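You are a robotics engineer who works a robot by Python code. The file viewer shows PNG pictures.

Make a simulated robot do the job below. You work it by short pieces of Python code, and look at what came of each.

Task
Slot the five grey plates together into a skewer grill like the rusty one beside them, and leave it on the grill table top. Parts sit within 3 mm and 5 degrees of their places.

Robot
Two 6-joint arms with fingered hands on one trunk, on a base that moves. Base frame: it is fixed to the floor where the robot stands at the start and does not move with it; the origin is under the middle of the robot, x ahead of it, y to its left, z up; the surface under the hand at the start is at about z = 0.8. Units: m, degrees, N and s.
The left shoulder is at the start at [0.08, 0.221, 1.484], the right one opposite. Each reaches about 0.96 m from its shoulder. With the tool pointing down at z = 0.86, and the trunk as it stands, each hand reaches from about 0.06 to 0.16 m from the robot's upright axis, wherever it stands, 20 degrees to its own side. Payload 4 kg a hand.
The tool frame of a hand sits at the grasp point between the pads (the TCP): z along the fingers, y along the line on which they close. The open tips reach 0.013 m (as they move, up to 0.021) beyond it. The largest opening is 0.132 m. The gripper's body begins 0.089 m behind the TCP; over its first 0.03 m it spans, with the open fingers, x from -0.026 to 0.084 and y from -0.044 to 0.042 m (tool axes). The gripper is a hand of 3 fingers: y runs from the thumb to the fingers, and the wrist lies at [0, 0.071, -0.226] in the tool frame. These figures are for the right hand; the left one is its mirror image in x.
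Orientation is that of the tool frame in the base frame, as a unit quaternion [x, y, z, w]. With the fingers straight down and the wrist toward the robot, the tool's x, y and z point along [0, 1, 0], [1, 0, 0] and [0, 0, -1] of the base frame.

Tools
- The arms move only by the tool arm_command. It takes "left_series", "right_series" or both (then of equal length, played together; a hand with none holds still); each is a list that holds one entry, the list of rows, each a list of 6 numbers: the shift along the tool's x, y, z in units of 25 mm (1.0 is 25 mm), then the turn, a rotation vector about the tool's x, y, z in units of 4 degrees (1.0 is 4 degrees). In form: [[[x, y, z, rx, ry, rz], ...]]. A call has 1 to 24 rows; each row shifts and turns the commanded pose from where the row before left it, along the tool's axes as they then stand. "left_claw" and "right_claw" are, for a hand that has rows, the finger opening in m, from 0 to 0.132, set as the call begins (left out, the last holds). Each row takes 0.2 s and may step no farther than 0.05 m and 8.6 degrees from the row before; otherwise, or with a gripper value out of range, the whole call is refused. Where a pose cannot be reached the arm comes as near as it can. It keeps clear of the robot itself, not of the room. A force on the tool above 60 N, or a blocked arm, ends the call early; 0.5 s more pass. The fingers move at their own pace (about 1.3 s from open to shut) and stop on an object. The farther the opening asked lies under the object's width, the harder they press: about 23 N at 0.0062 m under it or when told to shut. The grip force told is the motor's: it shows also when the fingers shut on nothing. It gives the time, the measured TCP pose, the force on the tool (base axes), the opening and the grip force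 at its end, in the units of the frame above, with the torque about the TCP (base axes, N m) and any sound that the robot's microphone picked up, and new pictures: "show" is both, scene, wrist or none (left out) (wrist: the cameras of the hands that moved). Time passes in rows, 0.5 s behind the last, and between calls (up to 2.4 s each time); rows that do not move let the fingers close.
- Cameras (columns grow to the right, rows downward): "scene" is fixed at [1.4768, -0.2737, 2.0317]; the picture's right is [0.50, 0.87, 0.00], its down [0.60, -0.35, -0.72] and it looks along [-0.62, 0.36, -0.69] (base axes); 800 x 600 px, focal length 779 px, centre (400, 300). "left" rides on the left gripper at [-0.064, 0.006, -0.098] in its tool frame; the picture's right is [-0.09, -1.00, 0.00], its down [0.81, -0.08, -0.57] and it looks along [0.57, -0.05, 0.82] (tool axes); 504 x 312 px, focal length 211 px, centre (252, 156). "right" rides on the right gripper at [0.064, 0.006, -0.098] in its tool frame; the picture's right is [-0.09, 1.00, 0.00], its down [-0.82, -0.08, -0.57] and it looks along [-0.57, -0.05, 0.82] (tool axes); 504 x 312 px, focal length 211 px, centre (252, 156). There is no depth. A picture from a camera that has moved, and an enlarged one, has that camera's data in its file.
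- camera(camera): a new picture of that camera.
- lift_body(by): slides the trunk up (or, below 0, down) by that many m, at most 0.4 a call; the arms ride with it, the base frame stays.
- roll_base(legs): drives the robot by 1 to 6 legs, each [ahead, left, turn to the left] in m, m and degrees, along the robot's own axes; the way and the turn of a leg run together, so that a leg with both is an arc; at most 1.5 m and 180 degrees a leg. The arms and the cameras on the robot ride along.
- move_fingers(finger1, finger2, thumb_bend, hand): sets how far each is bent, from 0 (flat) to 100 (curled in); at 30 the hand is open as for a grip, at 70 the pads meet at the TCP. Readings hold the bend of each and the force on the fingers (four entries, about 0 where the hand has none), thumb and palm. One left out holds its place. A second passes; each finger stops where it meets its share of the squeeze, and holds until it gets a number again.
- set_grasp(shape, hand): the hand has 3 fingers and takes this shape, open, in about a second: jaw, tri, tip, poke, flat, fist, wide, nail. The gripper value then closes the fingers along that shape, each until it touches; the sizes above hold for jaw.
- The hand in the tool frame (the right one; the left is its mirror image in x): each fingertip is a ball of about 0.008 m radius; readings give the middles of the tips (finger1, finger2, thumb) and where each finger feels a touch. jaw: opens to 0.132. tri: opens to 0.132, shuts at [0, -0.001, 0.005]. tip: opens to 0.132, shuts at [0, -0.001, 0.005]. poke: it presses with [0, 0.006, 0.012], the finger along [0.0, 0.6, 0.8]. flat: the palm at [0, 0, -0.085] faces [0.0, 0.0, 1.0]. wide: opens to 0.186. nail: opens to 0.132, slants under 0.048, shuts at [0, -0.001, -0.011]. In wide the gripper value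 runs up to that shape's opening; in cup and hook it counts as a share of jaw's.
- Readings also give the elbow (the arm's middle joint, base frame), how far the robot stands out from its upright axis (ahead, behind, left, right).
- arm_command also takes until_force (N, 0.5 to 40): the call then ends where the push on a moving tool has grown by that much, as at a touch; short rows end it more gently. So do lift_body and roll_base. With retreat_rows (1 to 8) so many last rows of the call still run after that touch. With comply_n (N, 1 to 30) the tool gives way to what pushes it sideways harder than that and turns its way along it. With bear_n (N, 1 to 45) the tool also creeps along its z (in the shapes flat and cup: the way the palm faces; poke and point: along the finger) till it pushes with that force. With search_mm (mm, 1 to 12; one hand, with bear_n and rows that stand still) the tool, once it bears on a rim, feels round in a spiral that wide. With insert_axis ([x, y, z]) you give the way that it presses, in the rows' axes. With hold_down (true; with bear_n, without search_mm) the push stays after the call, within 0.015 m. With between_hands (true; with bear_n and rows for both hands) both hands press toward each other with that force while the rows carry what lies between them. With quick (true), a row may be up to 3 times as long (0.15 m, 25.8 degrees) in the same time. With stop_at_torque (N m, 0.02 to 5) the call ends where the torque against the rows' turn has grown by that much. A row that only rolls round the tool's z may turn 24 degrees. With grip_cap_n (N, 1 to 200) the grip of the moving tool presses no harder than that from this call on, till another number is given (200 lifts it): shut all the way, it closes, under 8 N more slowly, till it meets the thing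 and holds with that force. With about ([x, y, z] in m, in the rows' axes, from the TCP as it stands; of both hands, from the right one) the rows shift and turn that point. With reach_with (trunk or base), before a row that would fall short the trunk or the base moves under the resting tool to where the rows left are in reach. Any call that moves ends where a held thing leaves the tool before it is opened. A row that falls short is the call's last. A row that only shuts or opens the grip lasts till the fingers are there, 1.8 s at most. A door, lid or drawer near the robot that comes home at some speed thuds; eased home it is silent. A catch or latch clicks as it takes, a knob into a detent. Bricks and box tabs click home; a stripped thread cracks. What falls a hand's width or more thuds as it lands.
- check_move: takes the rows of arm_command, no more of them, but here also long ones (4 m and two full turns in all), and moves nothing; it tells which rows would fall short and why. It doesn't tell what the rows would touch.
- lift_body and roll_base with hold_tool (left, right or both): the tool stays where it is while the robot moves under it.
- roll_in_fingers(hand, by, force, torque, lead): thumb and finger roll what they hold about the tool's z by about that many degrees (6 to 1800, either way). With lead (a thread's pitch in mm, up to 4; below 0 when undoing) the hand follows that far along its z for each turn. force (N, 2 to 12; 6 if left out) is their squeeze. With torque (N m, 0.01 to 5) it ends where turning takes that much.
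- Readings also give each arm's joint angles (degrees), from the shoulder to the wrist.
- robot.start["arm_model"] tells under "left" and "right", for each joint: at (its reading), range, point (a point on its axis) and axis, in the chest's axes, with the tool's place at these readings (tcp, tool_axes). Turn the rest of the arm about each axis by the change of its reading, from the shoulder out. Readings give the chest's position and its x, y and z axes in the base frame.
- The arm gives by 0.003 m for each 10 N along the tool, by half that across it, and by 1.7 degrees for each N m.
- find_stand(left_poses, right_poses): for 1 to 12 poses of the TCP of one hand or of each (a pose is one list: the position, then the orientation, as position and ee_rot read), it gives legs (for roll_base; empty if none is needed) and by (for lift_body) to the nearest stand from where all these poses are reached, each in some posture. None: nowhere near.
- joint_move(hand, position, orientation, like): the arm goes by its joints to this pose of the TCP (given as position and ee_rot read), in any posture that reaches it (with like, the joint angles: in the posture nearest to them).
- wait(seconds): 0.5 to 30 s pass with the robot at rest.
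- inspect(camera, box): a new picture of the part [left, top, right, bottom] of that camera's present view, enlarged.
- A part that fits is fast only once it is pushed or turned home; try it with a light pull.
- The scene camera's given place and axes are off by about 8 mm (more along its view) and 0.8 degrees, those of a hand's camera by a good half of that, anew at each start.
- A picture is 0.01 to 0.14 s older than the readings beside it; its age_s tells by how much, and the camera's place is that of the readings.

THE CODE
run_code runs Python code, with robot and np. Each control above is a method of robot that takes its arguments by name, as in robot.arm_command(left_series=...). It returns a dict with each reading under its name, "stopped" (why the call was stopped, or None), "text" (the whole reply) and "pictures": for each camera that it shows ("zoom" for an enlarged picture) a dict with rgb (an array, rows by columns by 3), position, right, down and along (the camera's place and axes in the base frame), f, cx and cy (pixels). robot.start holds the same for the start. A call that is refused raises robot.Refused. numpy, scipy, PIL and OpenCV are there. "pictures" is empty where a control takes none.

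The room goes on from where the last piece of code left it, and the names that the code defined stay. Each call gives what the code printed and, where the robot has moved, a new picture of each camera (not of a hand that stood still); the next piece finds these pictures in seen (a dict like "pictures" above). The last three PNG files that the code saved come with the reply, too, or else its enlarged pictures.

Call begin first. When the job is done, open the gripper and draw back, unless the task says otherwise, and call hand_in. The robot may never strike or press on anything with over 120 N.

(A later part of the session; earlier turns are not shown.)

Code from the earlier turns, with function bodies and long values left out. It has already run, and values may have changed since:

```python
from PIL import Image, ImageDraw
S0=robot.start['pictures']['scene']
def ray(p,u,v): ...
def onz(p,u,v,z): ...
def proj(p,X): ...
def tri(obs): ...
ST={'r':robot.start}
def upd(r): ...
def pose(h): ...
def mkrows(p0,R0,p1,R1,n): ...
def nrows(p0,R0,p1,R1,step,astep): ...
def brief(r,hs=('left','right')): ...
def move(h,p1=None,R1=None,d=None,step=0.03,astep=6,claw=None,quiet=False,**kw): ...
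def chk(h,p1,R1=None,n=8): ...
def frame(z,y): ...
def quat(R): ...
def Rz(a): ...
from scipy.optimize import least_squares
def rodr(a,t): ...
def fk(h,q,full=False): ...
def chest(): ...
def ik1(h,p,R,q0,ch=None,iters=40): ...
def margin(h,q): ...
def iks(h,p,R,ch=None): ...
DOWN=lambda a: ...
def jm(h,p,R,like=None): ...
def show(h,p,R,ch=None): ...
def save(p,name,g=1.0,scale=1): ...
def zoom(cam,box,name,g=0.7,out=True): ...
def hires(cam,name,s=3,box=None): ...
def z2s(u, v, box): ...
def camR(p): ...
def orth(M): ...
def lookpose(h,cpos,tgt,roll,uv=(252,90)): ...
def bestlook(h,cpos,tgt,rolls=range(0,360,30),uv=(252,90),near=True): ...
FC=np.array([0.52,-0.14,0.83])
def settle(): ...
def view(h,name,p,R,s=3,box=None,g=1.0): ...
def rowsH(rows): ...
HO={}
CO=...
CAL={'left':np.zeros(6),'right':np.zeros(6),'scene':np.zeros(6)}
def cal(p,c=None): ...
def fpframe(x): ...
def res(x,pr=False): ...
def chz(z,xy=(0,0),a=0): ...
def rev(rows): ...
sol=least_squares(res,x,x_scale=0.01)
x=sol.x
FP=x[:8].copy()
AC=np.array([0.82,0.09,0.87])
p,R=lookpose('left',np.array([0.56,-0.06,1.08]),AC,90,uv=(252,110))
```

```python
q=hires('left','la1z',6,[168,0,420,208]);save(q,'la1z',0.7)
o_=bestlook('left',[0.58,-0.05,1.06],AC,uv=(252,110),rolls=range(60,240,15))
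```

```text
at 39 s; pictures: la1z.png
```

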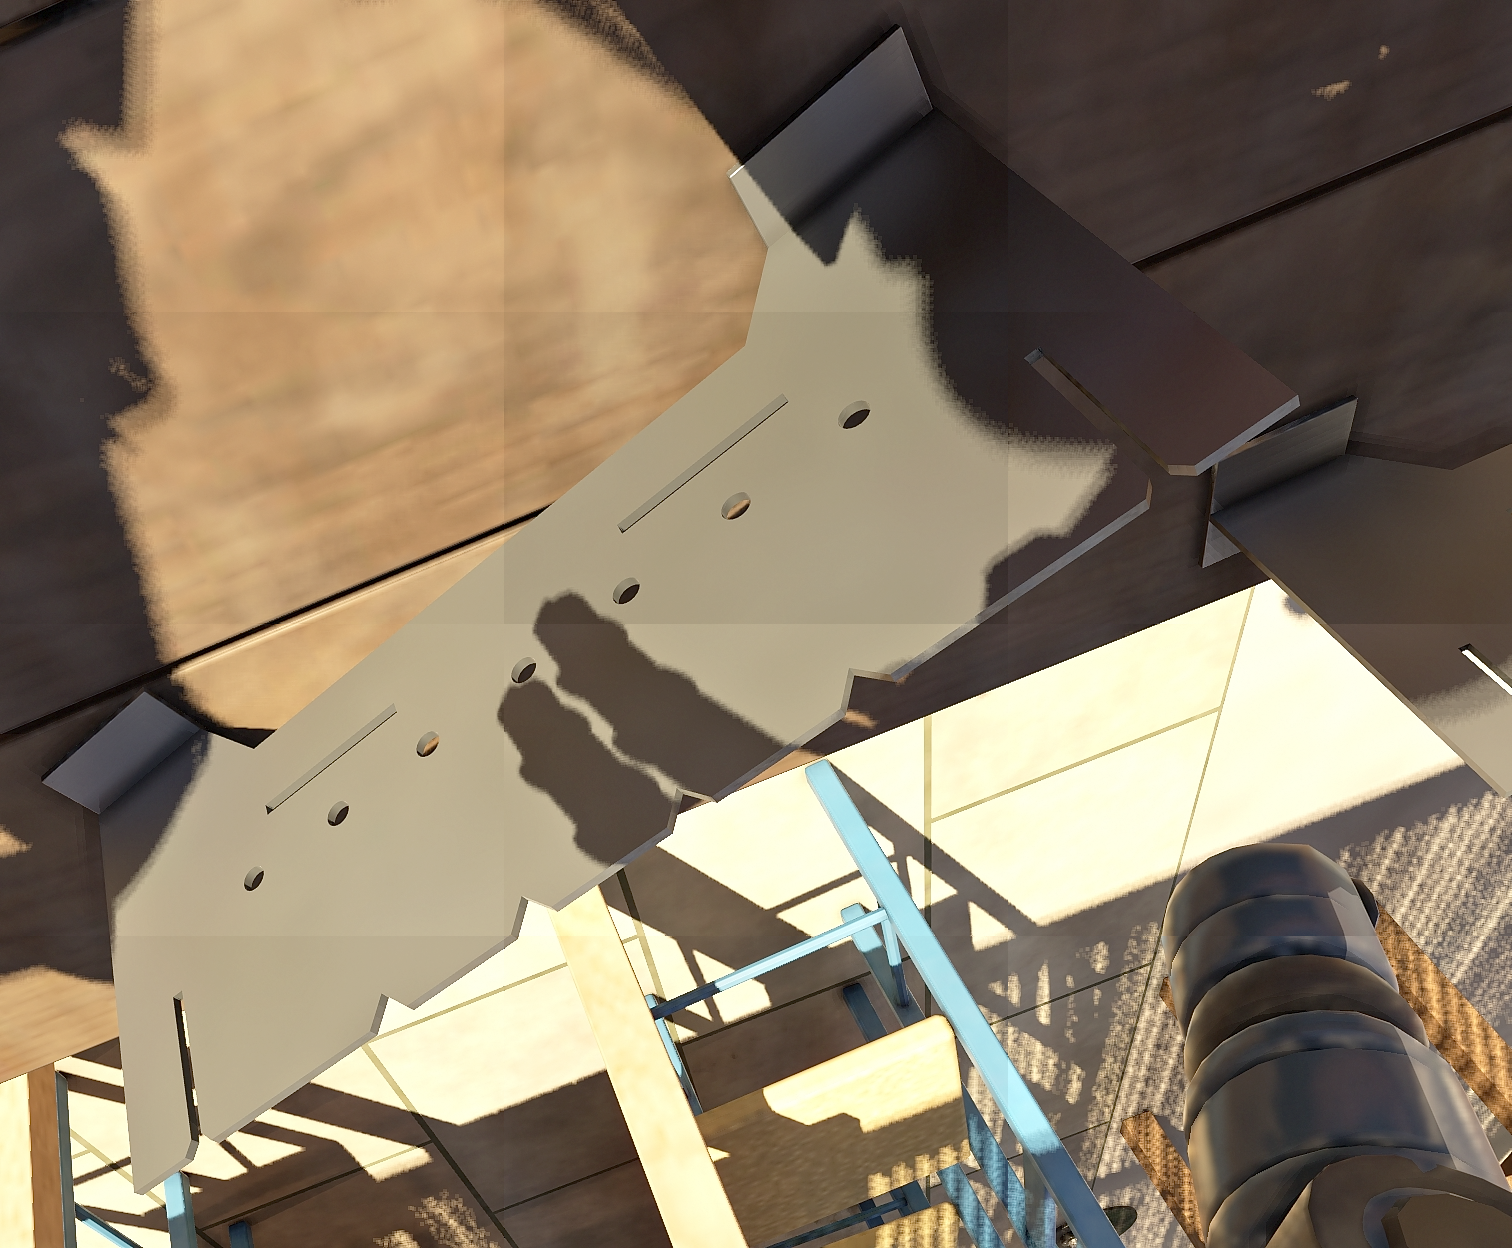

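```python
hz=[(254,878),(338,813),(427,744),(523,670),(626,591),(736,506),(854,414)]
hr=[(887,721),(924,719),(961,718),(998,716),(1036,715),(1074,713)]
H3=[]
for a,b in zip(hz,hr):
    X,e=tri([(cal('la1z'),*a),(cal('r1'),*b)]);H3.append(X);print(X,e)
H3=np.array(H3);d=H3[-1]-H3[0];d[2]=0;d/=np.linalg.norm(d);nA=np.array([d[1],-d[0],0])
oA=H3.mean(0);oA=oA+d*((H3[3]-oA)@d);print(oA,d,np.degrees(np.arctan2(-d[0],d[1])))
def onplane(p,u,v,o,n):
    c,dd=ray(p,u,v);return c+dd*((o-c)@n)/(dd@n)
for n,uv in dict(tp=(1296,396),tm=(133,1186),s1=(783,394),s2=(788,402),s3=(618,524),s4=(622,532),s5=(393,704),s6=(396,712),s7=(266,806),s8=(268,814),fj=(932,108),fi=(768,246),arch=(746,345),fm=(99,813),v1=(1024,359),v2=(1036,349),v3=(1147,481),v4=(1168,465),v5=(1143,503),v6=(1193,466),v7=(174,997),v8=(181,991),n1=(849,668),n2=(680,789),n3=(523,897),n4=(383,994)).items():
    X=onplane(cal('la1z'),*uv,oA,nA);print(n,round((X-oA)@d,4),round(X[2],4))
# table height from plank ends
print(tri([(cal('l3'),282,250),(cal('l1'),541,384)]),tri([(cal('l3'),500,481),(cal('r2'),331,168),(cal('r4'),188,268)]))
```

```text
[0.8702 0.0046 0.876 ] [array([0.4, 2. ]), array([ 0.2, -0.6])]
[0.8539 0.0341 0.8758] [array([0.3, 1.5]), array([ 0.2, -0.5])]
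[0.8376 0.0634 0.8763] [array([0.4, 2.5]), array([ 0.3, -0.7])]
[0.8219 0.0931 0.8758] [array([0.2, 2.4]), array([ 0.3, -0.6])]
[0.8052 0.1226 0.8766] [array([0.1, 3. ]), array([ 0.4, -0.7])]
[0.7887 0.152  0.8767] [array([-0. ,  2.4]), array([ 0.3, -0.5])]
[0.8215 0.0929 0.8762] [-0.4836  0.8753  0.    ] 28.91787595954524
tp 0.1617 0.9492
tm -0.1617 0.946
s1 0.0922 0.853
s2 0.0919 0.8567
s3 0.0407 0.8523
s4 0.0406 0.856
s5 -0.0399 0.8522
s6 -0.0397 0.8559
s7 -0.0914 0.8523
s8 -0.0912 0.8559
fj 0.1623 0.7993
fi 0.1122 0.7988
arch 0.0925 0.8272
fm -0.162 0.7977
v1 0.135 0.8961
v2 0.138 0.8959
v3 0.1343 0.9454
v4 0.1388 0.9451
v5 0.131 0.9495
v6 0.1416 0.949
v7 -0.138 0.8951
v8 -0.1349 0.8949
n1 0.0688 0.9408
n2 0.0239 0.9415
n3 -0.022 0.9411
n4 -0.0674 0.9409
(array([ 0.4109, -0.3655,  0.7994]), [array([-0. , -0.1]), array([0.1, 0.1])]) (array([ 0.5719, -0.3424,  0.7965]), [array([-0.6,  0.9]), array([ 2.2, -1.6]), array([-0.2,  2.8])])
at 39 s; pictures: none, as the robot has not moved
```

```python
# turn left hand so that scene camera sees its y-z plane
Rv=frame([0.15,0,-1],[-0.5,-0.87,0])
show('left',[0.62,0.1,1.1],Rv)
r=move('left',[0.62,0.1,1.1],Rv,claw=0.003);r=settle();r=settle();print(r['left_fingertips'],r['left_bend'],r['left_grip_width'])
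c=proj(cal(dict(S0,cam='scene')),pose('left')[0]+[0,0,0.08]);print(c)
zoom('scene',[c[0]-80,c[1]-70,c[0]+80,c[1]+70],'hand1',0.6)
```

```text
left [0.62 0.1  1.1 ] [([-21, 21, 0, 88, -42, -93, -105], 22), ([-21, 21, 0, 88, 138, 93, 75], 22)]
left p [0.6203 0.0981 1.1011] y [-0.494 -0.866 -0.077] z [ 0.148  0.004 -0.989] F [-0.4, 0.1, 0.9] T [0.0, -0.02, 0.03] w 0.101 gf 0.0 J [-21.4, 21.0, 0.0, 89.3, -42.8, -93.5, -105.1]
   left joints allow a turn about the tool's z of: [60.0, -30.0]
[[-0.0119, 0.0335, 0.005], [0.0121, 0.0343, 0.0051], [0.0, -0.0373, 0.0038]] [54.0, 54.0, 54.0] 0.053
[341.4111 274.9484]
at 44 s; pictures: scene, left, hand1.png
```

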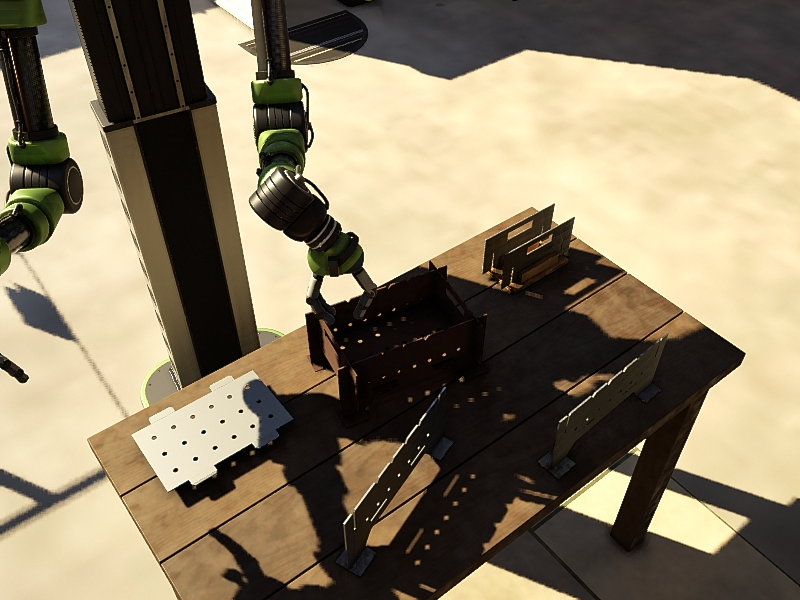

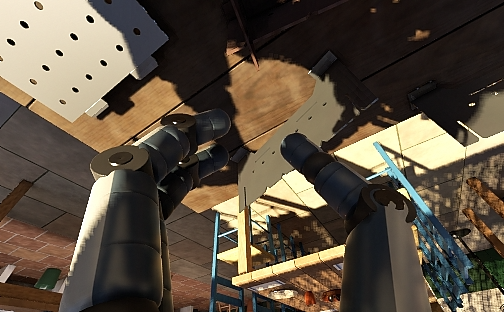

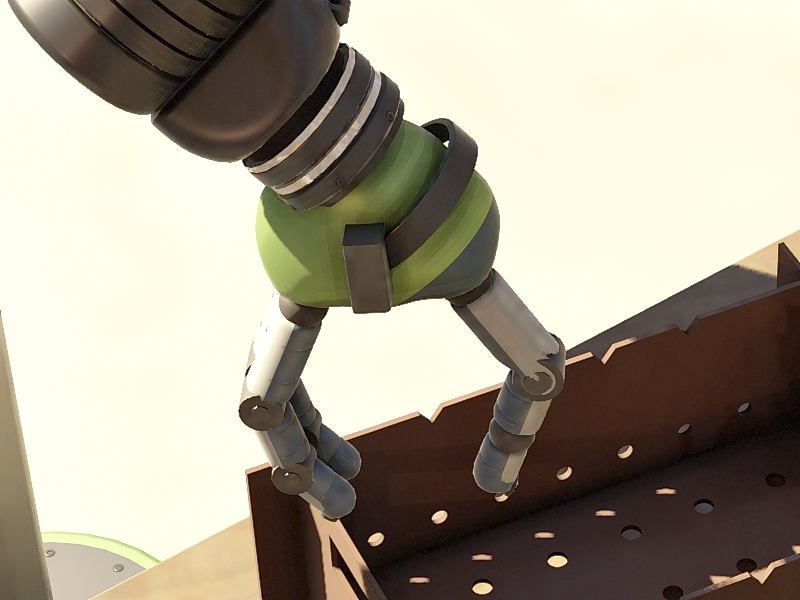

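```python
r=settle();print(r['left_fingertips'],r['left_bend'],r['left_grip_width'],r['clock'])
Z=[[0,0,0,0,0,0]]
r=upd(robot.arm_command(left_series=[Z],left_claw=0.003));print(r['left_fingertips'],r['left_bend'],r['left_grip_width'],r['clock'])
r=settle();print(r['left_fingertips'],r['left_bend'],r['left_grip_width'],r['clock'])
zoom('scene',[c[0]-80,c[1]-70,c[0]+80,c[1]+70],'hand1',0.6)
```

```text
[[-0.0123, 0.0092, 0.0056], [0.0119, 0.0089, 0.0044], [-0.0009, -0.01, 0.0039]] [69.0, 69.0, 70.0] 0.0016 44.6
[[-0.0123, 0.0092, 0.0056], [0.0119, 0.0089, 0.0044], [-0.0001, -0.0108, 0.0048]] [69.0, 69.0, 69.0] 0.0017 45.0
[[-0.0123, 0.0092, 0.0056], [0.0119, 0.0089, 0.0044], [-0.0001, -0.0108, 0.0048]] [69.0, 69.0, 69.0] 0.0017 45.5
at 46 s; pictures: scene, left, hand1.png
```

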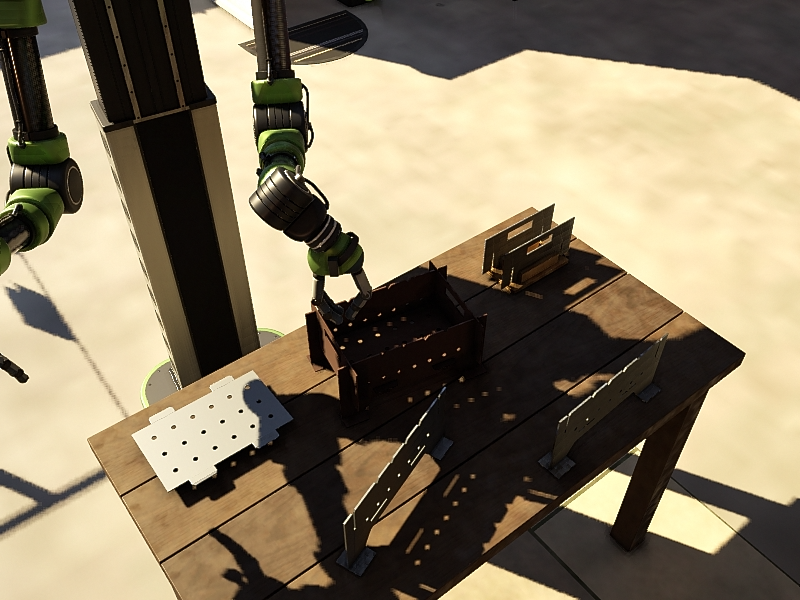

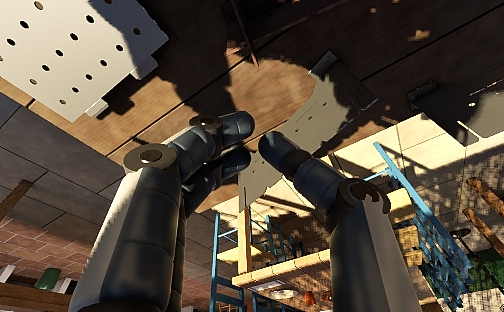

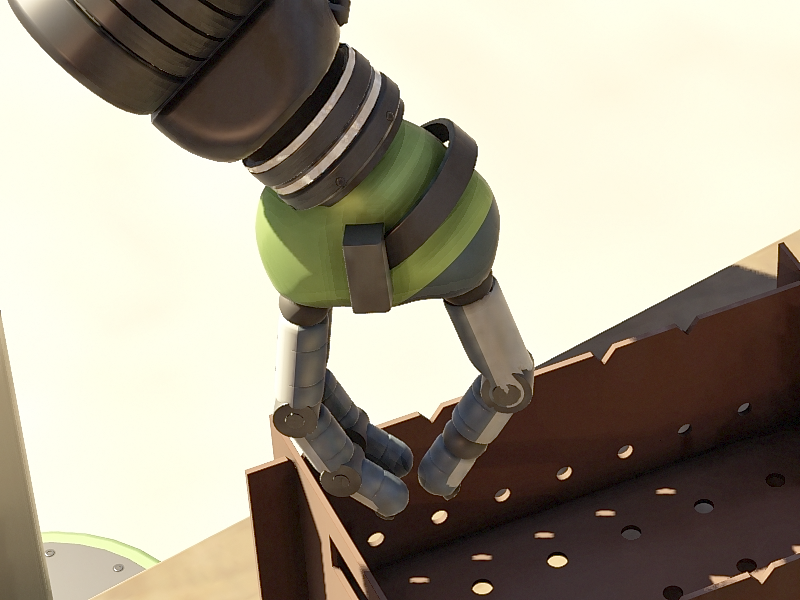

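```python
o,u,v=fpframe(FP);W3=np.array([0,0,1.])
def endpose(tilt,thumb_up,yaw=0,sgn=1):
    uu=Rz(yaw)@u*sgn
    z=uu*np.cos(np.radians(tilt))-W3*np.sin(np.radians(tilt));return frame(z,-W3 if thumb_up else W3)
def best(h,p,R,ch):
    s=iks(h,p,R,ch); return (s[0].round().astype(int).tolist(),int(margin(h,s[0]))) if s else None
pe=o-u*0.115-v*0.04+[0,0,0.02]
for by in (0,-0.2,-0.35):
  for z in (1.55,1.42,1.3):
    ch=chz(z,(0,by))
    print(by,z,'R fingersup',best('right',pe,endpose(40,False),ch),'R thumbup',best('right',pe,endpose(40,True),ch))
    print('       L far',best('left',o+v*0.09+[0,0,0.06],DOWN(188),ch),'L near',best('left',o-v*0.1+[0,0,0.06],DOWN(188),ch))
```

```text
0 1.55 R fingersup ([21, 22, 0, 45, 9, -72, -123], 42) R thumbup None
       L far None L near ([-55, 18, 0, 63, -38, -66, -106], 49)
0 1.42 R fingersup ([21, 15, 0, 78, 9, -98, -119], 16) R thumbup None
       L far ([-38, 36, 0, 56, -30, -66, -128], 44) L near ([-55, 16, 0, 87, -35, -84, -120], 30)
0 1.3 R fingersup None R thumbup None
       L far ([-38, 38, 0, 73, -28, -82, -137], 33) L near ([-55, 22, 0, 100, -35, -99, -130], 15)
-0.2 1.55 R fingersup ([-3, 15, 0, 55, 10, -72, -98], 43) R thumbup None
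       L far ([-20, 20, 0, 59, -24, -46, -141], 31) L near ([-35, -6, 0, 92, -30, -59, -128], 44)
-0.2 1.42 R fingersup ([-3, 10, 0, 85, 10, -96, -94], 19) R thumbup ([8, 17, 0, 57, -95, 106, -107], 9)
       L far ([-20, 18, 0, 84, -19, -67, -151], 21) L near ([-35, -5, 0, 114, -26, -78, -139], 33)
-0.2 1.3 R fingersup ([-3, 12, 0, 102, 11, -115, -90], 0) R thumbup ([8, 12, 0, 84, 92, -106, 96], 8)
       L far ([-20, 23, 0, 97, -17, -85, -156], 15) L near ([-35, 2, 0, 127, -26, -97, -148], 17)
-0.35 1.55 R fingersup ([-22, 22, 0, 45, 11, -65, -81], 42) R thumbup None
       L far ([-2, 15, 0, 67, -9, -43, -165], 6) L near ([-9, -14, 0, 100, -15, -48, -157], 15)
-0.35 1.42 R fingersup ([-22, 15, 0, 78, 10, -91, -76], 24) R thumbup ([-11, 17, 0, 56, -89, 88, -106], 27)
       L far ([-2, 14, 0, 90, -7, -65, -169], 2) L near ([-9, -14, 0, 122, -11, -70, -163], 9)
-0.35 1.3 R fingersup ([-22, 17, 0, 95, 10, -110, -73], 5) R thumbup ([-11, 13, 0, 83, -90, 88, -84], 27)
       L far ([-2, 20, 0, 103, -6, -84, -172], 0) L near ([-9, -6, 0, 136, -11, -92, -167], 4)
at 46 s; pictures: none, as the robot has not moved
```

```python
RPK=frame([1,0,-0.45],[0,0,1])
s=show('left',[0.62,0.28,1.3],RPK)
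move('left',d=[0,0.05,0.03],claw=0.1)
q0=np.array(ST['r']['left_joint angles']);sl=min(s,key=lambda q:np.abs(q-q0).sum())
jm('left',[0.62,0.28,1.3],RPK,sl)
for tilt in (10,20):
  for z in (1.42,1.35,1.28):
    print(tilt,z,best('right',o-u*0.23+[0,0,0.0],endpose(tilt,False,yaw=15),chz(z,(0,-0.25))))
```

```text
left [0.62 0.28 1.3 ] [([10, 13, 0, 127, 5, -115, -7], 0)]
left p [0.62  0.149 1.132] y [-0.496 -0.865 -0.075] z [ 0.147  0.002 -0.989] F [-0.1, -0.4, -0.3] T [-0.01, -0.01, 0.01] w 0.0967 gf 0.1 J [-15.8, 19.9, 0.0, 96.4, -41.1, -94.5, -112.9]
   left joints allow a turn about the tool's z of: [60.0, -30.0]
left p [0.6208 0.2799 1.3003] y [ 0.407 -0.002  0.913] z [ 0.913  0.002 -0.407] F [0.0, 0.1, 0.5] T [0.02, 0.01, 0.0] w 0.0998 gf 0.1 J [9.3, 12.8, 0.0, 128.2, 4.4, -115.2, -6.5]
10 1.42 None
10 1.35 ([10, 37, 0, 35, 33, -96, -126], 18)
10 1.28 ([10, 32, 0, 56, 35, -110, -117], 5)
20 1.42 ([8, 41, 0, 23, 26, -81, -129], 20)
20 1.35 ([8, 31, 0, 53, 26, -99, -121], 15)
20 1.28 ([8, 29, 0, 67, 27, -111, -115], 4)
at 50 s; pictures: scene, left
```

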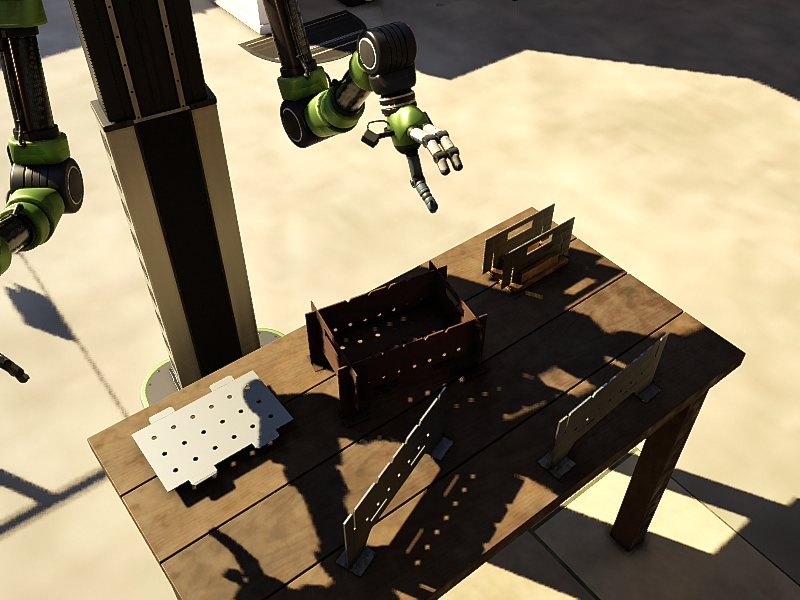

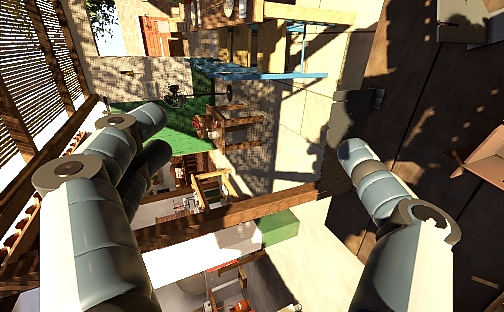

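```python
r=upd(robot.roll_base(legs=[[0,-0.25,0]]));brief(r);print(r['robot x, y, heading'])
r=upd(robot.lift_body(by=-0.21));brief(r);print(r['chest position'])
Rl=endpose(12,False,yaw=20);pl=o-u*0.27+[0,0,-0.0]
s=show('right',pl+[0,-0.05,0.05],Rl);show('right',pl,Rl)
```

```text
left p [0.6216 0.0254 1.3012] y [ 0.409 -0.003  0.913] z [ 0.913 -0.003 -0.409] F [0.2, 0.0, -0.3] T [0.01, -0.01, 0.0] w 0.0998 gf 0.1 J [9.3, 12.8, 0.0, 128.2, 4.4, -115.2, -6.5]
right p [ 0.4965 -0.7346  1.0792] y [-0.416  0.909  0.002] z [-0.002  0.002 -1.   ] F [0.4, -0.2, 0.1] T [-0.01, 0.0, -0.05] w 0.1318 gf 0.0 J [26.7, 10.2, 0.0, 102.3, -23.8, -80.2, -144.4]
[-0.0008, -0.2513, -0.1]
left p [0.6223 0.0247 1.0927] y [ 0.408 -0.004  0.913] z [ 0.913 -0.004 -0.408] F [0.1, 0.1, 0.1] T [0.02, -0.03, 0.01] w 0.0998 gf 0.0 J [9.3, 13.0, 0.0, 128.2, 4.4, -115.4, -6.5]
right p [ 0.4968 -0.7346  0.8714] y [-0.416  0.909  0.002] z [-0.002  0.002 -1.   ] F [-0.5, -0.4, -1.0] T [0.0, 0.01, 0.0] w 0.1318 gf 0.0 J [26.8, 10.3, 0.0, 102.4, -23.8, -80.2, -144.5]
[0.0028, -0.253, 1.3643]
right [ 0.567 -0.466  0.881] [([16, 46, 0, 27, 26, -101, -136], 14), ([16, 46, 0, 27, -154, 101, 44], 10)]
right [ 0.567 -0.416  0.831] []
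at 56 s; pictures: scene, right, left
```

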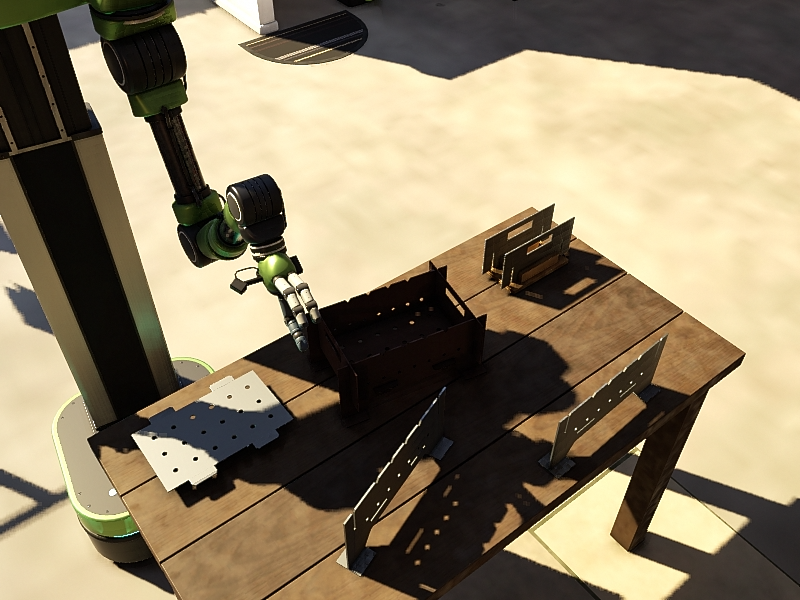

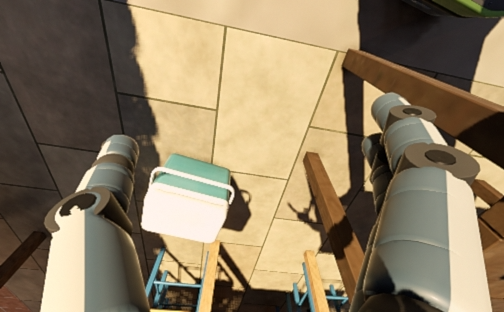

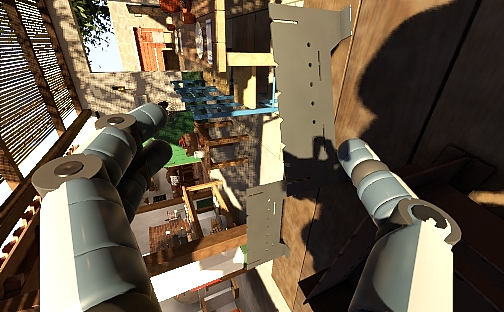

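```python
Rl=endpose(25,False,yaw=10);pl=np.array([0.53,-0.44,0.80])
s=show('right',pl,Rl)
if s:
    move('right',pl+[0,-0.08,0.05],Rl,step=0.04,astep=8)
    view('right','rlow',pl,Rl,g=0.7)
    print(cal('rlow')['position'])
```

```text
right [ 0.53 -0.44  0.8 ] [([14, 25, 0, 58, 21, -97, -123], 18), ([14, 25, 0, 58, -159, 97, 57], 4)]
right p [ 0.5283 -0.5183  0.8515] y [-0.131  0.401  0.907] z [-0.283  0.861 -0.422] F [-0.6, -0.4, 0.3] T [-0.01, 0.01, -0.01] w 0.1318 gf 0.1 J [22.5, 26.7, 0.0, 64.1, 19.6, -106.8, -127.9]
   right joints allow a turn about the tool's z of: [20.0, -50.0]
right p [ 0.5298 -0.4404  0.7982] y [-0.131  0.401  0.907] z [-0.283  0.861 -0.422] F [0.0, -0.8, -0.1] T [0.0, 0.02, 0.01] w 0.1318 gf 0.0 J [14.5, 23.8, 0.0, 59.7, 21.0, -97.2, -122.9]
   right joints allow a turn about the tool's z of: [50.0, -50.0]
[ 0.4995 -0.5407  0.8444]
at 60 s; pictures: scene, right, rlow.png
```

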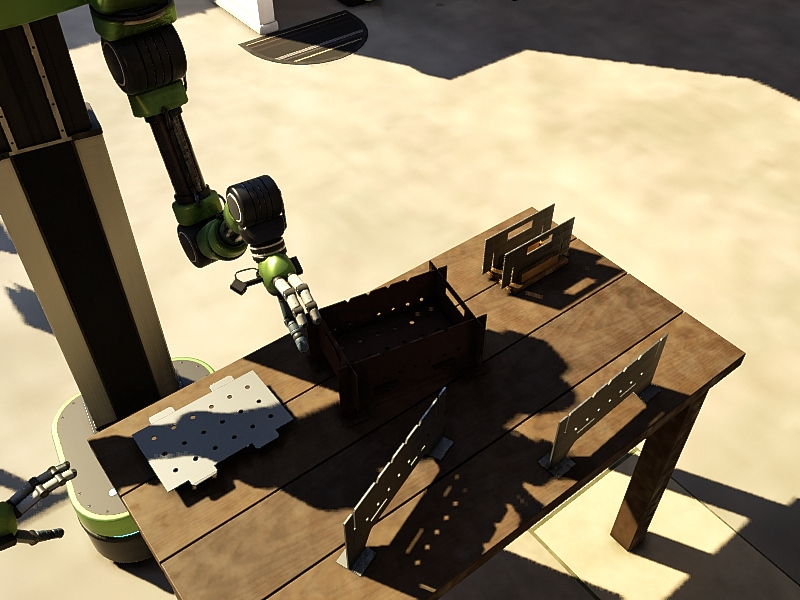

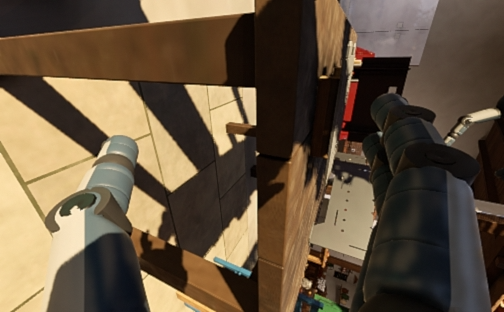

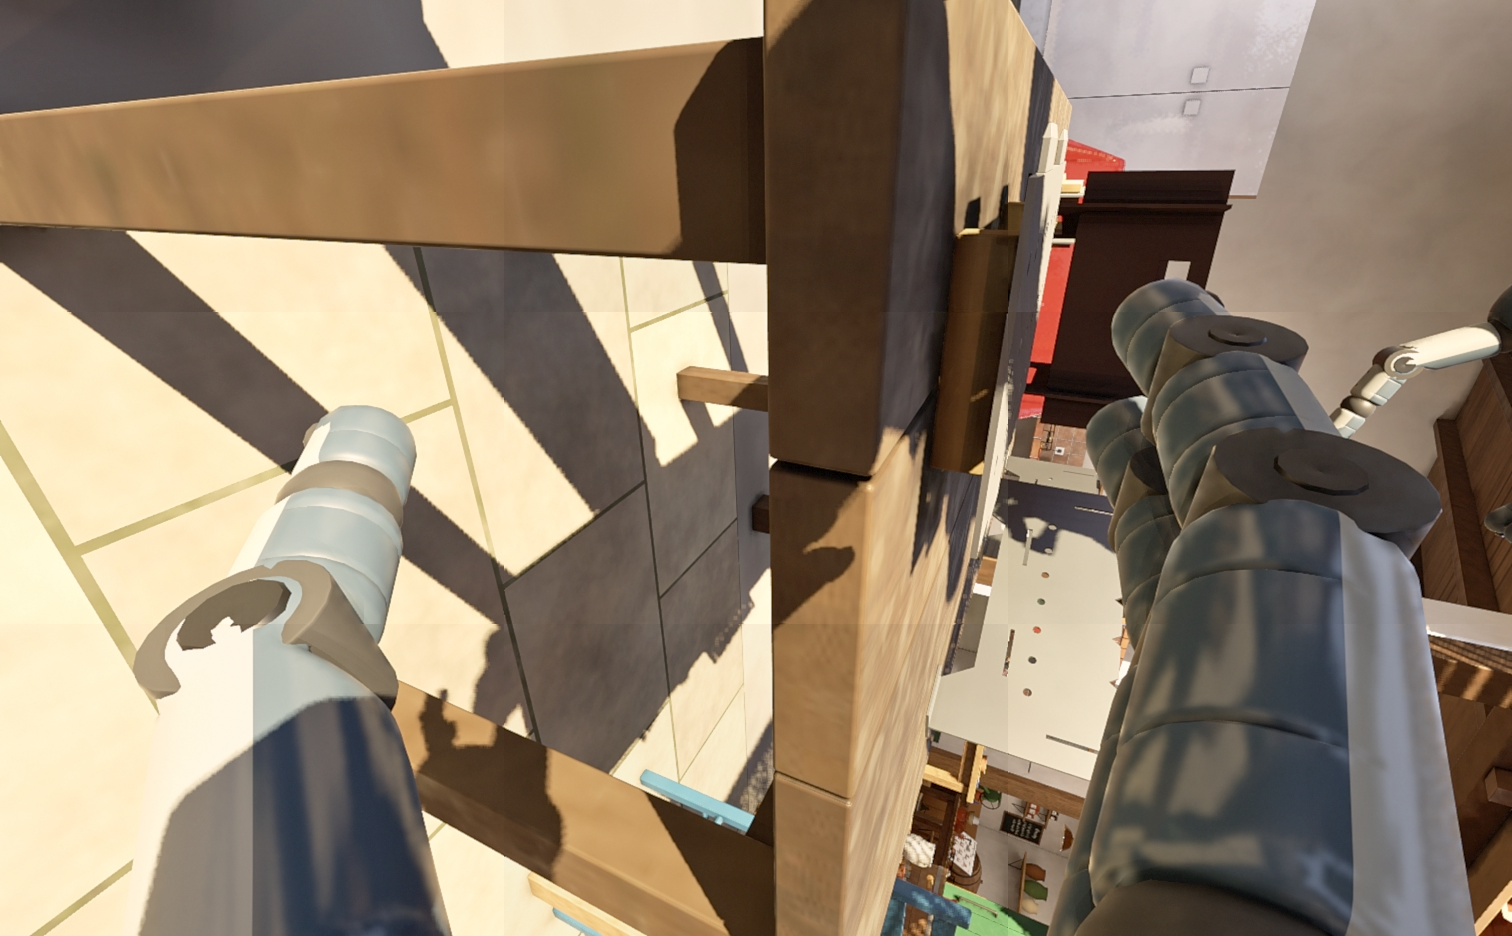

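```python
def saverot(p,name,g=0.7,k=1):
    im=(255*(p['rgb']/255.)**g).astype(np.uint8);Image.fromarray(np.rot90(im,k)).save(name+'.png')
q=hires('right','rlowz',6,[280,26,364,234]);save(q,'rlowz',0.6)
Rl2=endpose(25,False,yaw=-15);pl2=np.array([0.38,-0.44,0.785])
s=show('right',pl2,Rl2)
if s:
    r=move('right',pl2,Rl2);settle();q=hires('right','rlow2',6,[280,0,364,208]);save(q,'rlow2',0.6)
```

```text
right [ 0.38  -0.44   0.785] [([26, -10, 0, 99, 24, -97, -108], 17), ([26, -10, 0, 99, -156, 97, 72], 7)]
right p [ 0.3816 -0.4423  0.7837] y [0.042 0.419 0.907] z [ 0.109  0.9   -0.421] F [0.4, -0.5, 0.0] T [0.0, 0.01, -0.02] w 0.1318 gf 0.0 J [26.4, -9.9, 0.0, 98.8, 23.9, -97.0, -108.9]
   right joints allow a turn about the tool's z of: [30.0, -60.0]
at 62 s; pictures: scene, right, rlowz.png, rlow2.png
```

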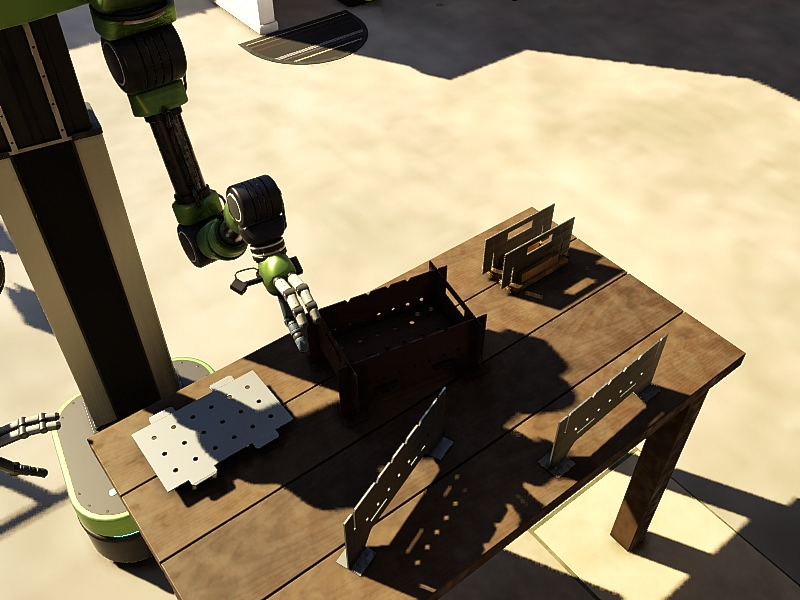

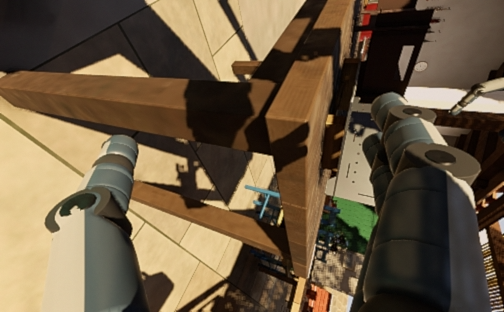

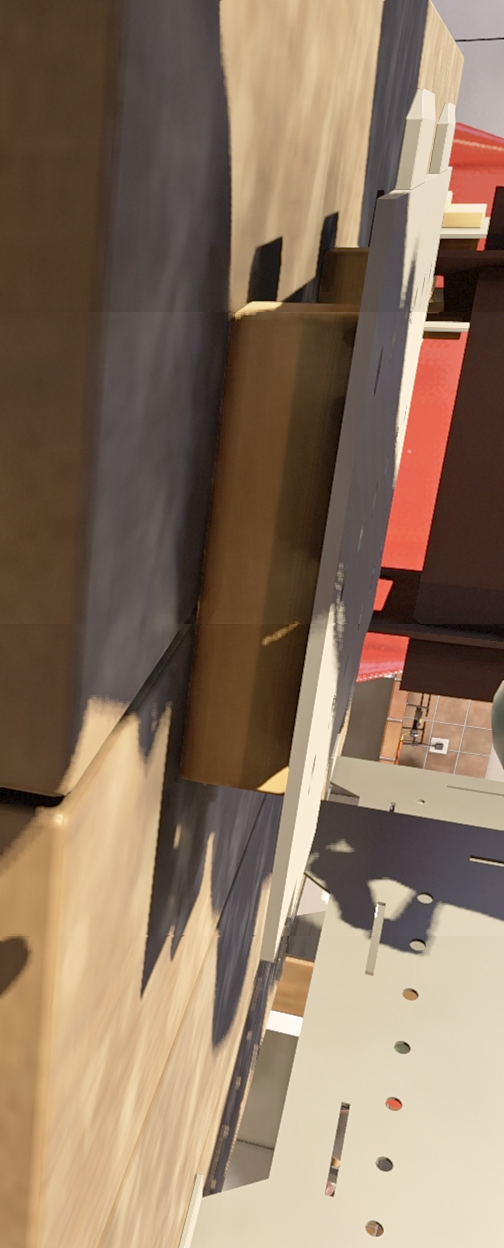

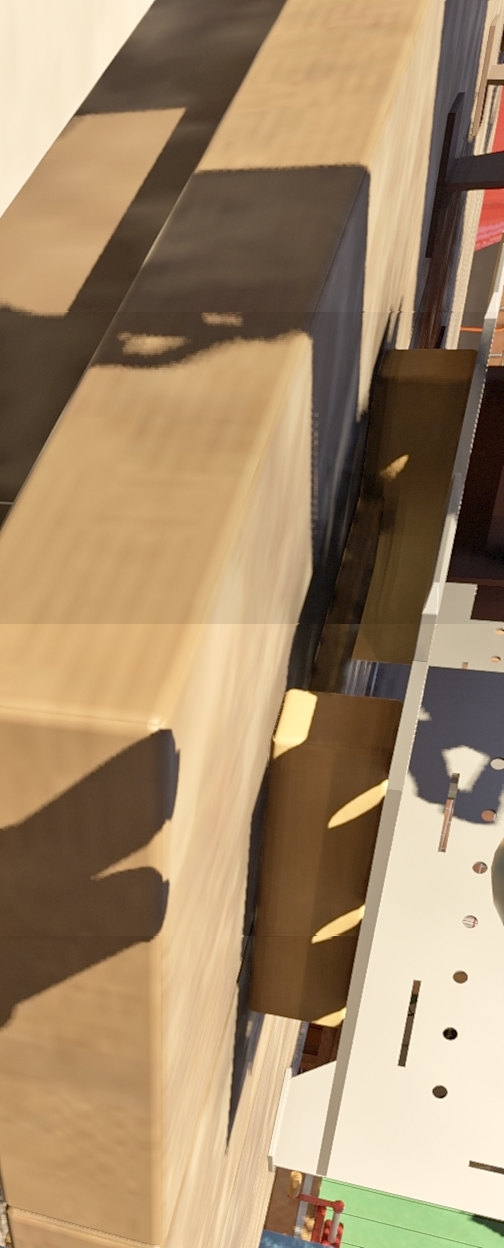

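```python
def loc(X): X=np.array(X)-o;return np.array([X@u,X@v,X[2]+o[2]]).round(4)
a,b=cal('rlowz'),cal('rlow2')
for n,(p1,p2) in dict(b1_near_bot=((230,317),(272,740)),b1_far_bot=((183,778),(252,1011)),b2_near_bot_front=((322,252),(378,376)),pl_near=((409,194),(402,792)),pl_far=((274,962),(328,1174))).items():
    X,e=tri([(a,*p1),(b,*p2)]);print(n,loc(X),e)
for uv in [(287,690),(272,740),(385,350),(378,376)]: print(loc(onz(b,*uv,0.7975)))
for uv in [(287,690),(272,740),(385,350),(378,376),(403,700),(476,350)]: print('pl',loc(onplane(b,*uv,o-v*0.055,v)))
print(proj(a,[o-u*.13-v*.077,o-u*.13+v*.077]),proj(b,[o-u*.13-v*.077,o-u*.13+v*.077]))
# tabs
c=cal('r2')
for uv in [(890,100),(1008,138),(901,66),(1022,104),(914,54),(1019,88),(774,451),(870,479),(767,472),(866,499),(769,481),(856,505),(514,375),(616,404),(510,399),(613,427)]: print(uv,loc(onz(c,*uv,0.8308)))
```

```text
b1_near_bot [-0.0949 -0.052   0.7993] [array([ 2.1, -0.1]), array([-1.9,  0. ])]
b1_far_bot [-0.0961  0.0547  0.8004] [array([2.2, 0.1]), array([-1.8, -0.1])]
b2_near_bot_front [ 0.0753 -0.0528  0.7993] [array([ 3.6, -0.2]), array([-3.7,  0.4])]
pl_near [-0.1326 -0.0762  0.8308] [array([-5. ,  0.3]), array([4.2, 0.2])]
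pl_far [-0.1309  0.0789  0.8298] [array([2.4, 0.3]), array([-1.9, -0.2])]
[-0.0556 -0.0349  0.7975]
[-0.077  -0.036   0.7975]
[ 0.1305 -0.0334  0.7975]
[ 0.1146 -0.0324  0.7975]
pl [-0.0797 -0.055   0.8003]
pl [-0.0981 -0.055   0.8002]
pl [ 0.0875 -0.055   0.8005]
pl [ 0.0713 -0.055   0.8006]
pl [-0.0793 -0.055   0.8265]
pl [ 0.0874 -0.055   0.8266]
[[405.4012 188.7947]
 [283.0305 954.0582]] [[ 408.1544  780.5825]
 [ 331.0777 1168.7484]]
(890, 100) [ 0.041  -0.0771  0.8308]
(1008, 138) [ 0.0899 -0.0774  0.8308]
(901, 66) [ 0.0409 -0.0887  0.8308]
(1022, 104) [ 0.0899 -0.0895  0.8308]
(914, 54) [ 0.0442 -0.0936  0.8308]
(1019, 88) [ 0.0865 -0.094   0.8308]
(774, 451) [0.0408 0.0786 0.8308]
(870, 479) [0.0907 0.0788 0.8308]
(767, 472) [0.0407 0.0907 0.8308]
(866, 499) [0.0927 0.09   0.8308]
(769, 481) [0.0431 0.0952 0.8308]
(856, 505) [0.0891 0.0948 0.8308]
(514, 375) [-0.0891  0.078   0.8308]
(616, 404) [-0.0391  0.0779  0.8308]
(510, 399) [-0.0896  0.0908  0.8308]
(613, 427) [-0.0384  0.0901  0.8308]
at 62 s; pictures: none, as the robot has not moved
```

```python
move('right',[0.45,-0.52,0.88],endpose(35,False),quiet=True);settle()
q=hires('left','la2',6,[260,0,364,208]);save(q,'la2',0.8)
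```

```text
at 64 s; pictures: scene, right, la2.png
```

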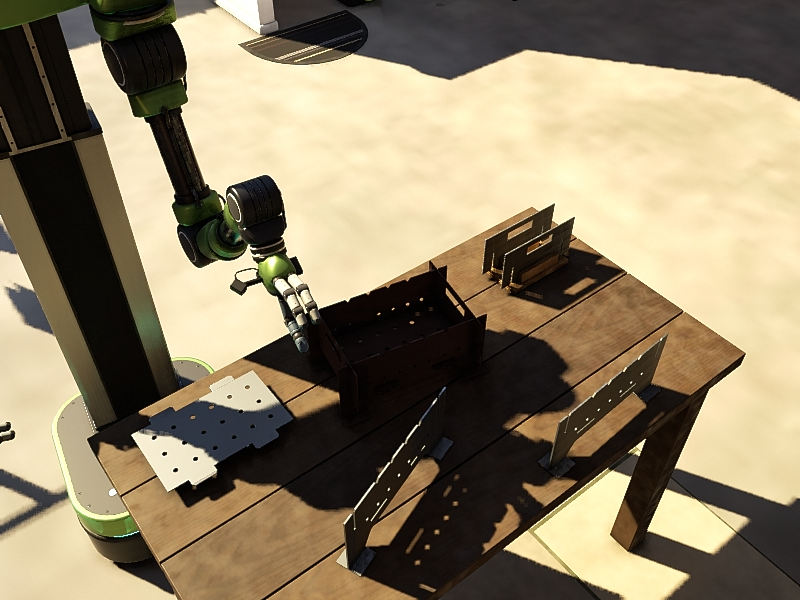

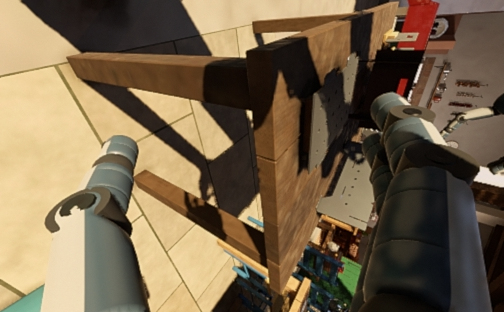

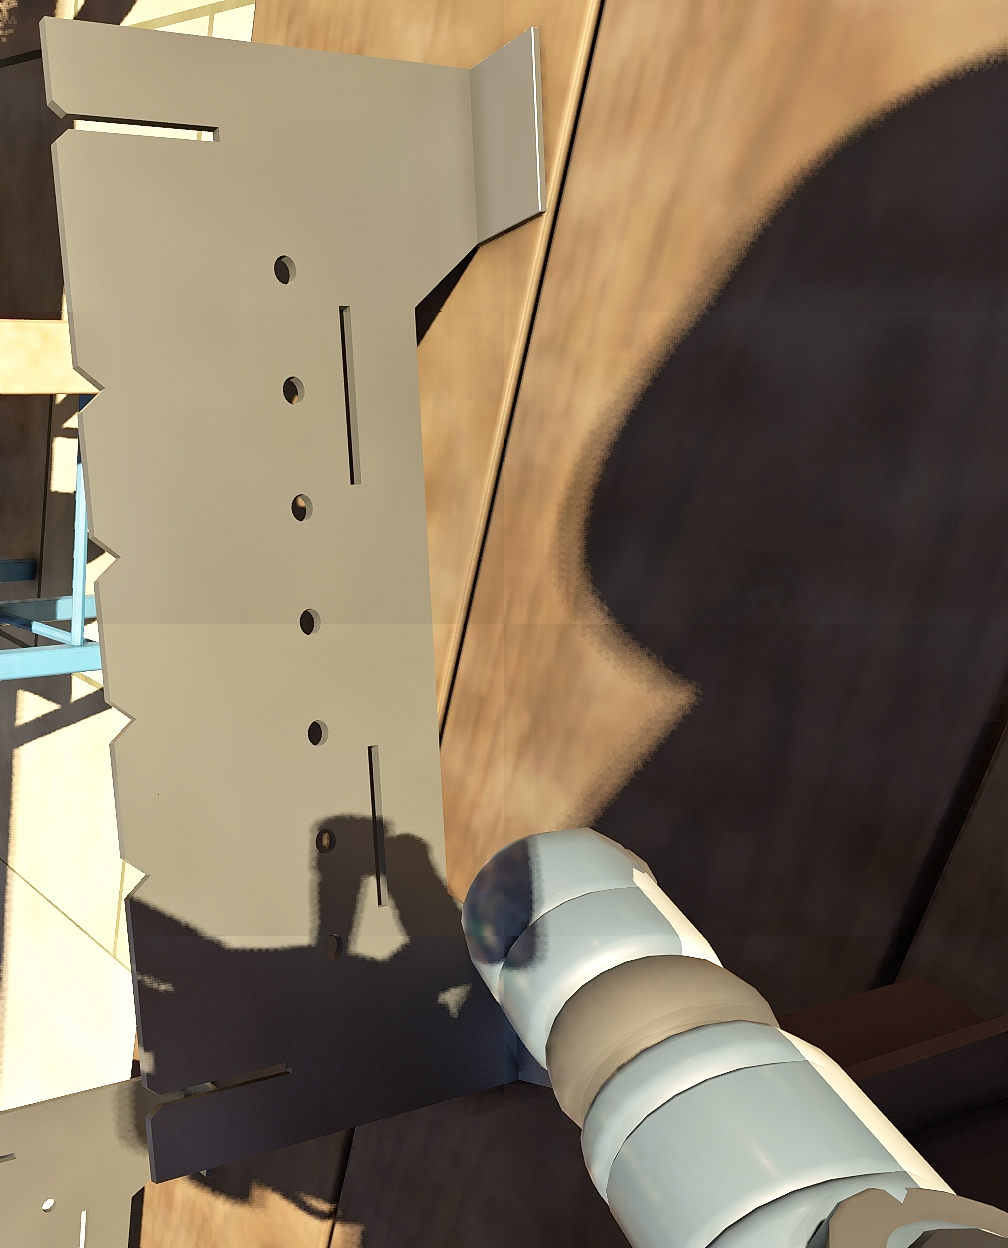

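```python
def sp_local(k,sh):
    dh,zh,s1,s2,zb,zt,Lh,ztop,zf,va,vb,zv=sh
    if k[0]=='h': return (int(k[1])-3)*dh,zh
    sg=1 if k[-1]=='+' else -1
    s,z=dict(ti=(s1,zt),to=(s2,zt),bi=(s1,zb),bo=(s2,zb),tc=(Lh,ztop),fj=(Lh,zf),vi=(va,zv),vo=(vb,zv))[k[:2]]
    return sg*s,z
def HH(l,st=0): return {'h%d'%(i+st):uv for i,uv in enumerate(l)}
OA={'la1z':{**HH(hz),'bo+':(783,394),'to+':(788,402),'bi+':(618,524),'ti+':(622,532),'bi-':(393,704),'ti-':(396,712),'bo-':(266,806),'to-':(268,814),'tc+':(1296,396),'fj+':(932,108),'fj-':(99,813),'vi+':(1024,359),'vo+':(1036,349),'vo-':(174,997),'vi-':(181,991)},
 'la2':{**HH([(285,269),(293,390),(301,507),(310,621),(318,732),(325,840),(334,945)]),'to-':(339,306),'bo-':(350,307),'ti-':(350,484),'bi-':(361,484),'ti+':(368,746),'bi+':(377,745),'to+':(378,906),'bo+':(387,905),'tc-':(45,16),'tc+':(156,1183),'fj-':(469,68),'fj+':(518,1081),'vo-':(217,127),'vi-':(219,141),'vi+':(290,1063),'vo+':(292,1073)},
 'rlowz':HH([(374,1228),(384,1164),(393,1103),(402,1047),(410,994),(417,944),(425,897)]),
 'rlow2':HH([(440,1092),(450,1033),(460,976),(470,921),(480,867),(489,815)]),'r1':HH(hr)}
def resA(x,pr=False):
    d=np.array([-np.sin(x[2]),np.cos(x[2]),0]);out=[]
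    for n,ob in OA.items():
        p=cal(n);e=[]
        for k,uv in ob.items():
            s,z=sp_local(k,x[3:]);e.append(proj(p,np.array([x[0],x[1],z])+d*s)-uv)
        e=np.array(e);out+=list(e.ravel())
        if pr: print(n,e.mean(0).round(2),e.std(0).round(2))
    return np.array(out)
xa=least_squares(resA,[0.82,0.09,0.5,0.034,0.877,0.04,0.09,0.853,0.857,0.16,0.95,0.80,0.135,0.138,0.896],x_scale=0.01).x
resA(xa,True);print(xa,np.degrees(xa[2]))
```

```text
la1z [ 3.29 -3.7 ] [1.65 1.52]
la2 [-3.23 -6.6 ] [1.24 1.09]
rlowz [ 1.41 -4.73] [0.53 0.21]
rlow2 [-2.05 -7.67] [0.24 0.48]
r1 [ 2.22 -1.44] [0.42 0.28]
[0.8203 0.0944 0.5007 0.0335 0.8757 0.0397 0.0908 0.8525 0.8562 0.1604 0.9475 0.7997 0.1338 0.137  0.8953] 28.689337283650488
at 64 s; pictures: none, as the robot has not moved
```

```python
SH=xa[3:].copy();TZ=0.7975
yA=np.degrees(xa[2]);cA=np.array([xa[0],xa[1],0])+Rz(yA)@[0.0015,0,0]
yF=np.degrees(FP[3]);tA=o+v*0.108;tA[2]=0;print(cA,yA,tA,yF)
for z in (1.364,1.45,1.52):
    ch=chz(z,(0,-0.253))
    for da in (0,180):
        print(z,da,[best('left',p+[0,0,zz],DOWN(a+da),ch) for p,zz,a in [(cA,1.0,yA),(cA,0.912,yA),(tA,0.92,yF),(tA,1.0,yF)]])
```

```text
[0.8216 0.0952 0.    ] 28.689337283650488 [ 0.6353 -0.1337  0.    ] 8.248694655243897
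1.364 0 [None, None, None, None]
1.364 180 [([8, 60, 0, 39, -15, -62, -156], 15), None, ([-13, 22, 0, 94, -14, -78, -161], 11), ([-13, 27, 0, 100, -13, -89, -163], 8)]
1.45 0 [None, None, None, None]
1.45 180 [None, None, ([-13, 19, 0, 84, -15, -65, -157], 14), ([-13, 21, 0, 93, -14, -77, -160], 11)]
1.52 0 [None, None, None, None]
1.52 180 [None, None, ([-13, 19, 0, 72, -17, -54, -153], 18), ([-13, 19, 0, 85, -15, -67, -158], 14)]
at 64 s; pictures: none, as the robot has not moved
```

```python
def nearpose(tilt,yaw=0):
    vv=Rz(yaw)@v;z=vv*np.cos(np.radians(tilt))-W3*np.sin(np.radians(tilt));return frame(z,W3)
def at(uu,vv,z): X=o+u*uu+v*vv;X[2]=z;return X
need=[('right',at(-0.112,0.06,0.83),endpose(30,False),[0,15,0,60,10,-80,-100]),('right',at(-0.112,-0.03,0.856),endpose(30,False),[0,15,0,60,10,-80,-100]),
('left',at(0.11,-0.06,0.83),nearpose(30),[0,0,0,110,0,-70,0]),('left',at(0,-0.085,0.91),DOWN(188),[-30,0,0,100,-30,-70,-130]),('left',at(0,0.108,0.91),DOWN(188),[-13,20,0,90,-15,-70,-155]),
('left',cA+[0,0,0.912],DOWN(209),[8,50,0,50,-15,-60,-155])]
for bx in (0,0.07):
 for by in (-0.25,-0.15,-0.05):
  for z in (1.33,1.40,1.47):
    ms=[]
    for h,p,R,q0 in need:
        q,ok=ik1(h,p,R,q0,chz(z,(bx,by)));ms.append(int(margin(h,q)) if ok else None)
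    print(bx,by,z,ms)
```

```text
0 -0.25 1.33 [20, 9, 20, 18, 10, 19]
0 -0.25 1.4 [32, 20, 32, 22, 13, None]
0 -0.25 1.47 [None, 31, 43, 27, 16, None]
0 -0.15 1.33 [16, 5, 25, 18, 20, 27]
0 -0.15 1.4 [28, 15, 36, 29, 24, None]
0 -0.15 1.47 [13, 27, 49, 39, 28, None]
0 -0.05 1.33 [14, 2, 21, 17, 30, 22]
0 -0.05 1.4 [28, 13, 32, 27, 34, None]
0 -0.05 1.47 [None, 25, 44, 36, 40, None]
0.07 -0.25 1.33 [14, 7, 14, 9, 11, 13]
0.07 -0.25 1.4 [26, 18, 26, 17, 14, 16]
0.07 -0.25 1.47 [38, 29, 33, 27, 17, 21]
0.07 -0.15 1.33 [10, 2, 19, 14, 21, 21]
0.07 -0.15 1.4 [21, 13, 31, 25, 25, 25]
0.07 -0.15 1.47 [34, 24, 41, 35, 30, 32]
0.07 -0.05 1.33 [8, None, 19, 12, 27, 31]
0.07 -0.05 1.4 [19, 9, 30, 21, 35, 36]
0.07 -0.05 1.47 [32, 20, 41, 30, 41, 34]
at 64 s; pictures: none, as the robot has not moved
```

```python
r=upd(robot.lift_body(by=0.08))
r=upd(robot.roll_base(legs=[[0.06,0.10,0]]));brief(r);print(r['robot x, y, heading'],r['chest position'])
s=show('left',cA+[0,0,1.03],DOWN(yA+180))
```

```text
left p [0.6798 0.1262 1.1709] y [ 0.408 -0.002  0.913] z [ 0.913  0.004 -0.408] F [0.0, 0.4, 0.1] T [-0.02, 0.03, -0.02] w 0.0998 gf 0.1 J [9.3, 12.9, 0.0, 128.2, 4.4, -115.3, -6.5]
right p [ 0.5116 -0.419   0.9556] y [-0.083  0.565  0.821] z [-0.125  0.812 -0.571] F [0.3, -0.9, 0.1] T [0.01, 0.0, -0.02] w 0.1318 gf 0.0 J [25.4, 9.2, 0.0, 98.1, 13.8, -115.3, -119.1]
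[0.0571, -0.1544, -0.2] [0.062, -0.152, 1.4432]
left [0.822 0.095 1.03 ] [([-1, 43, 0, 63, -19, -71, -150], 21), ([-1, 43, 0, 63, 161, 71, 30], 3)]
at 68 s; pictures: scene, right, left
```

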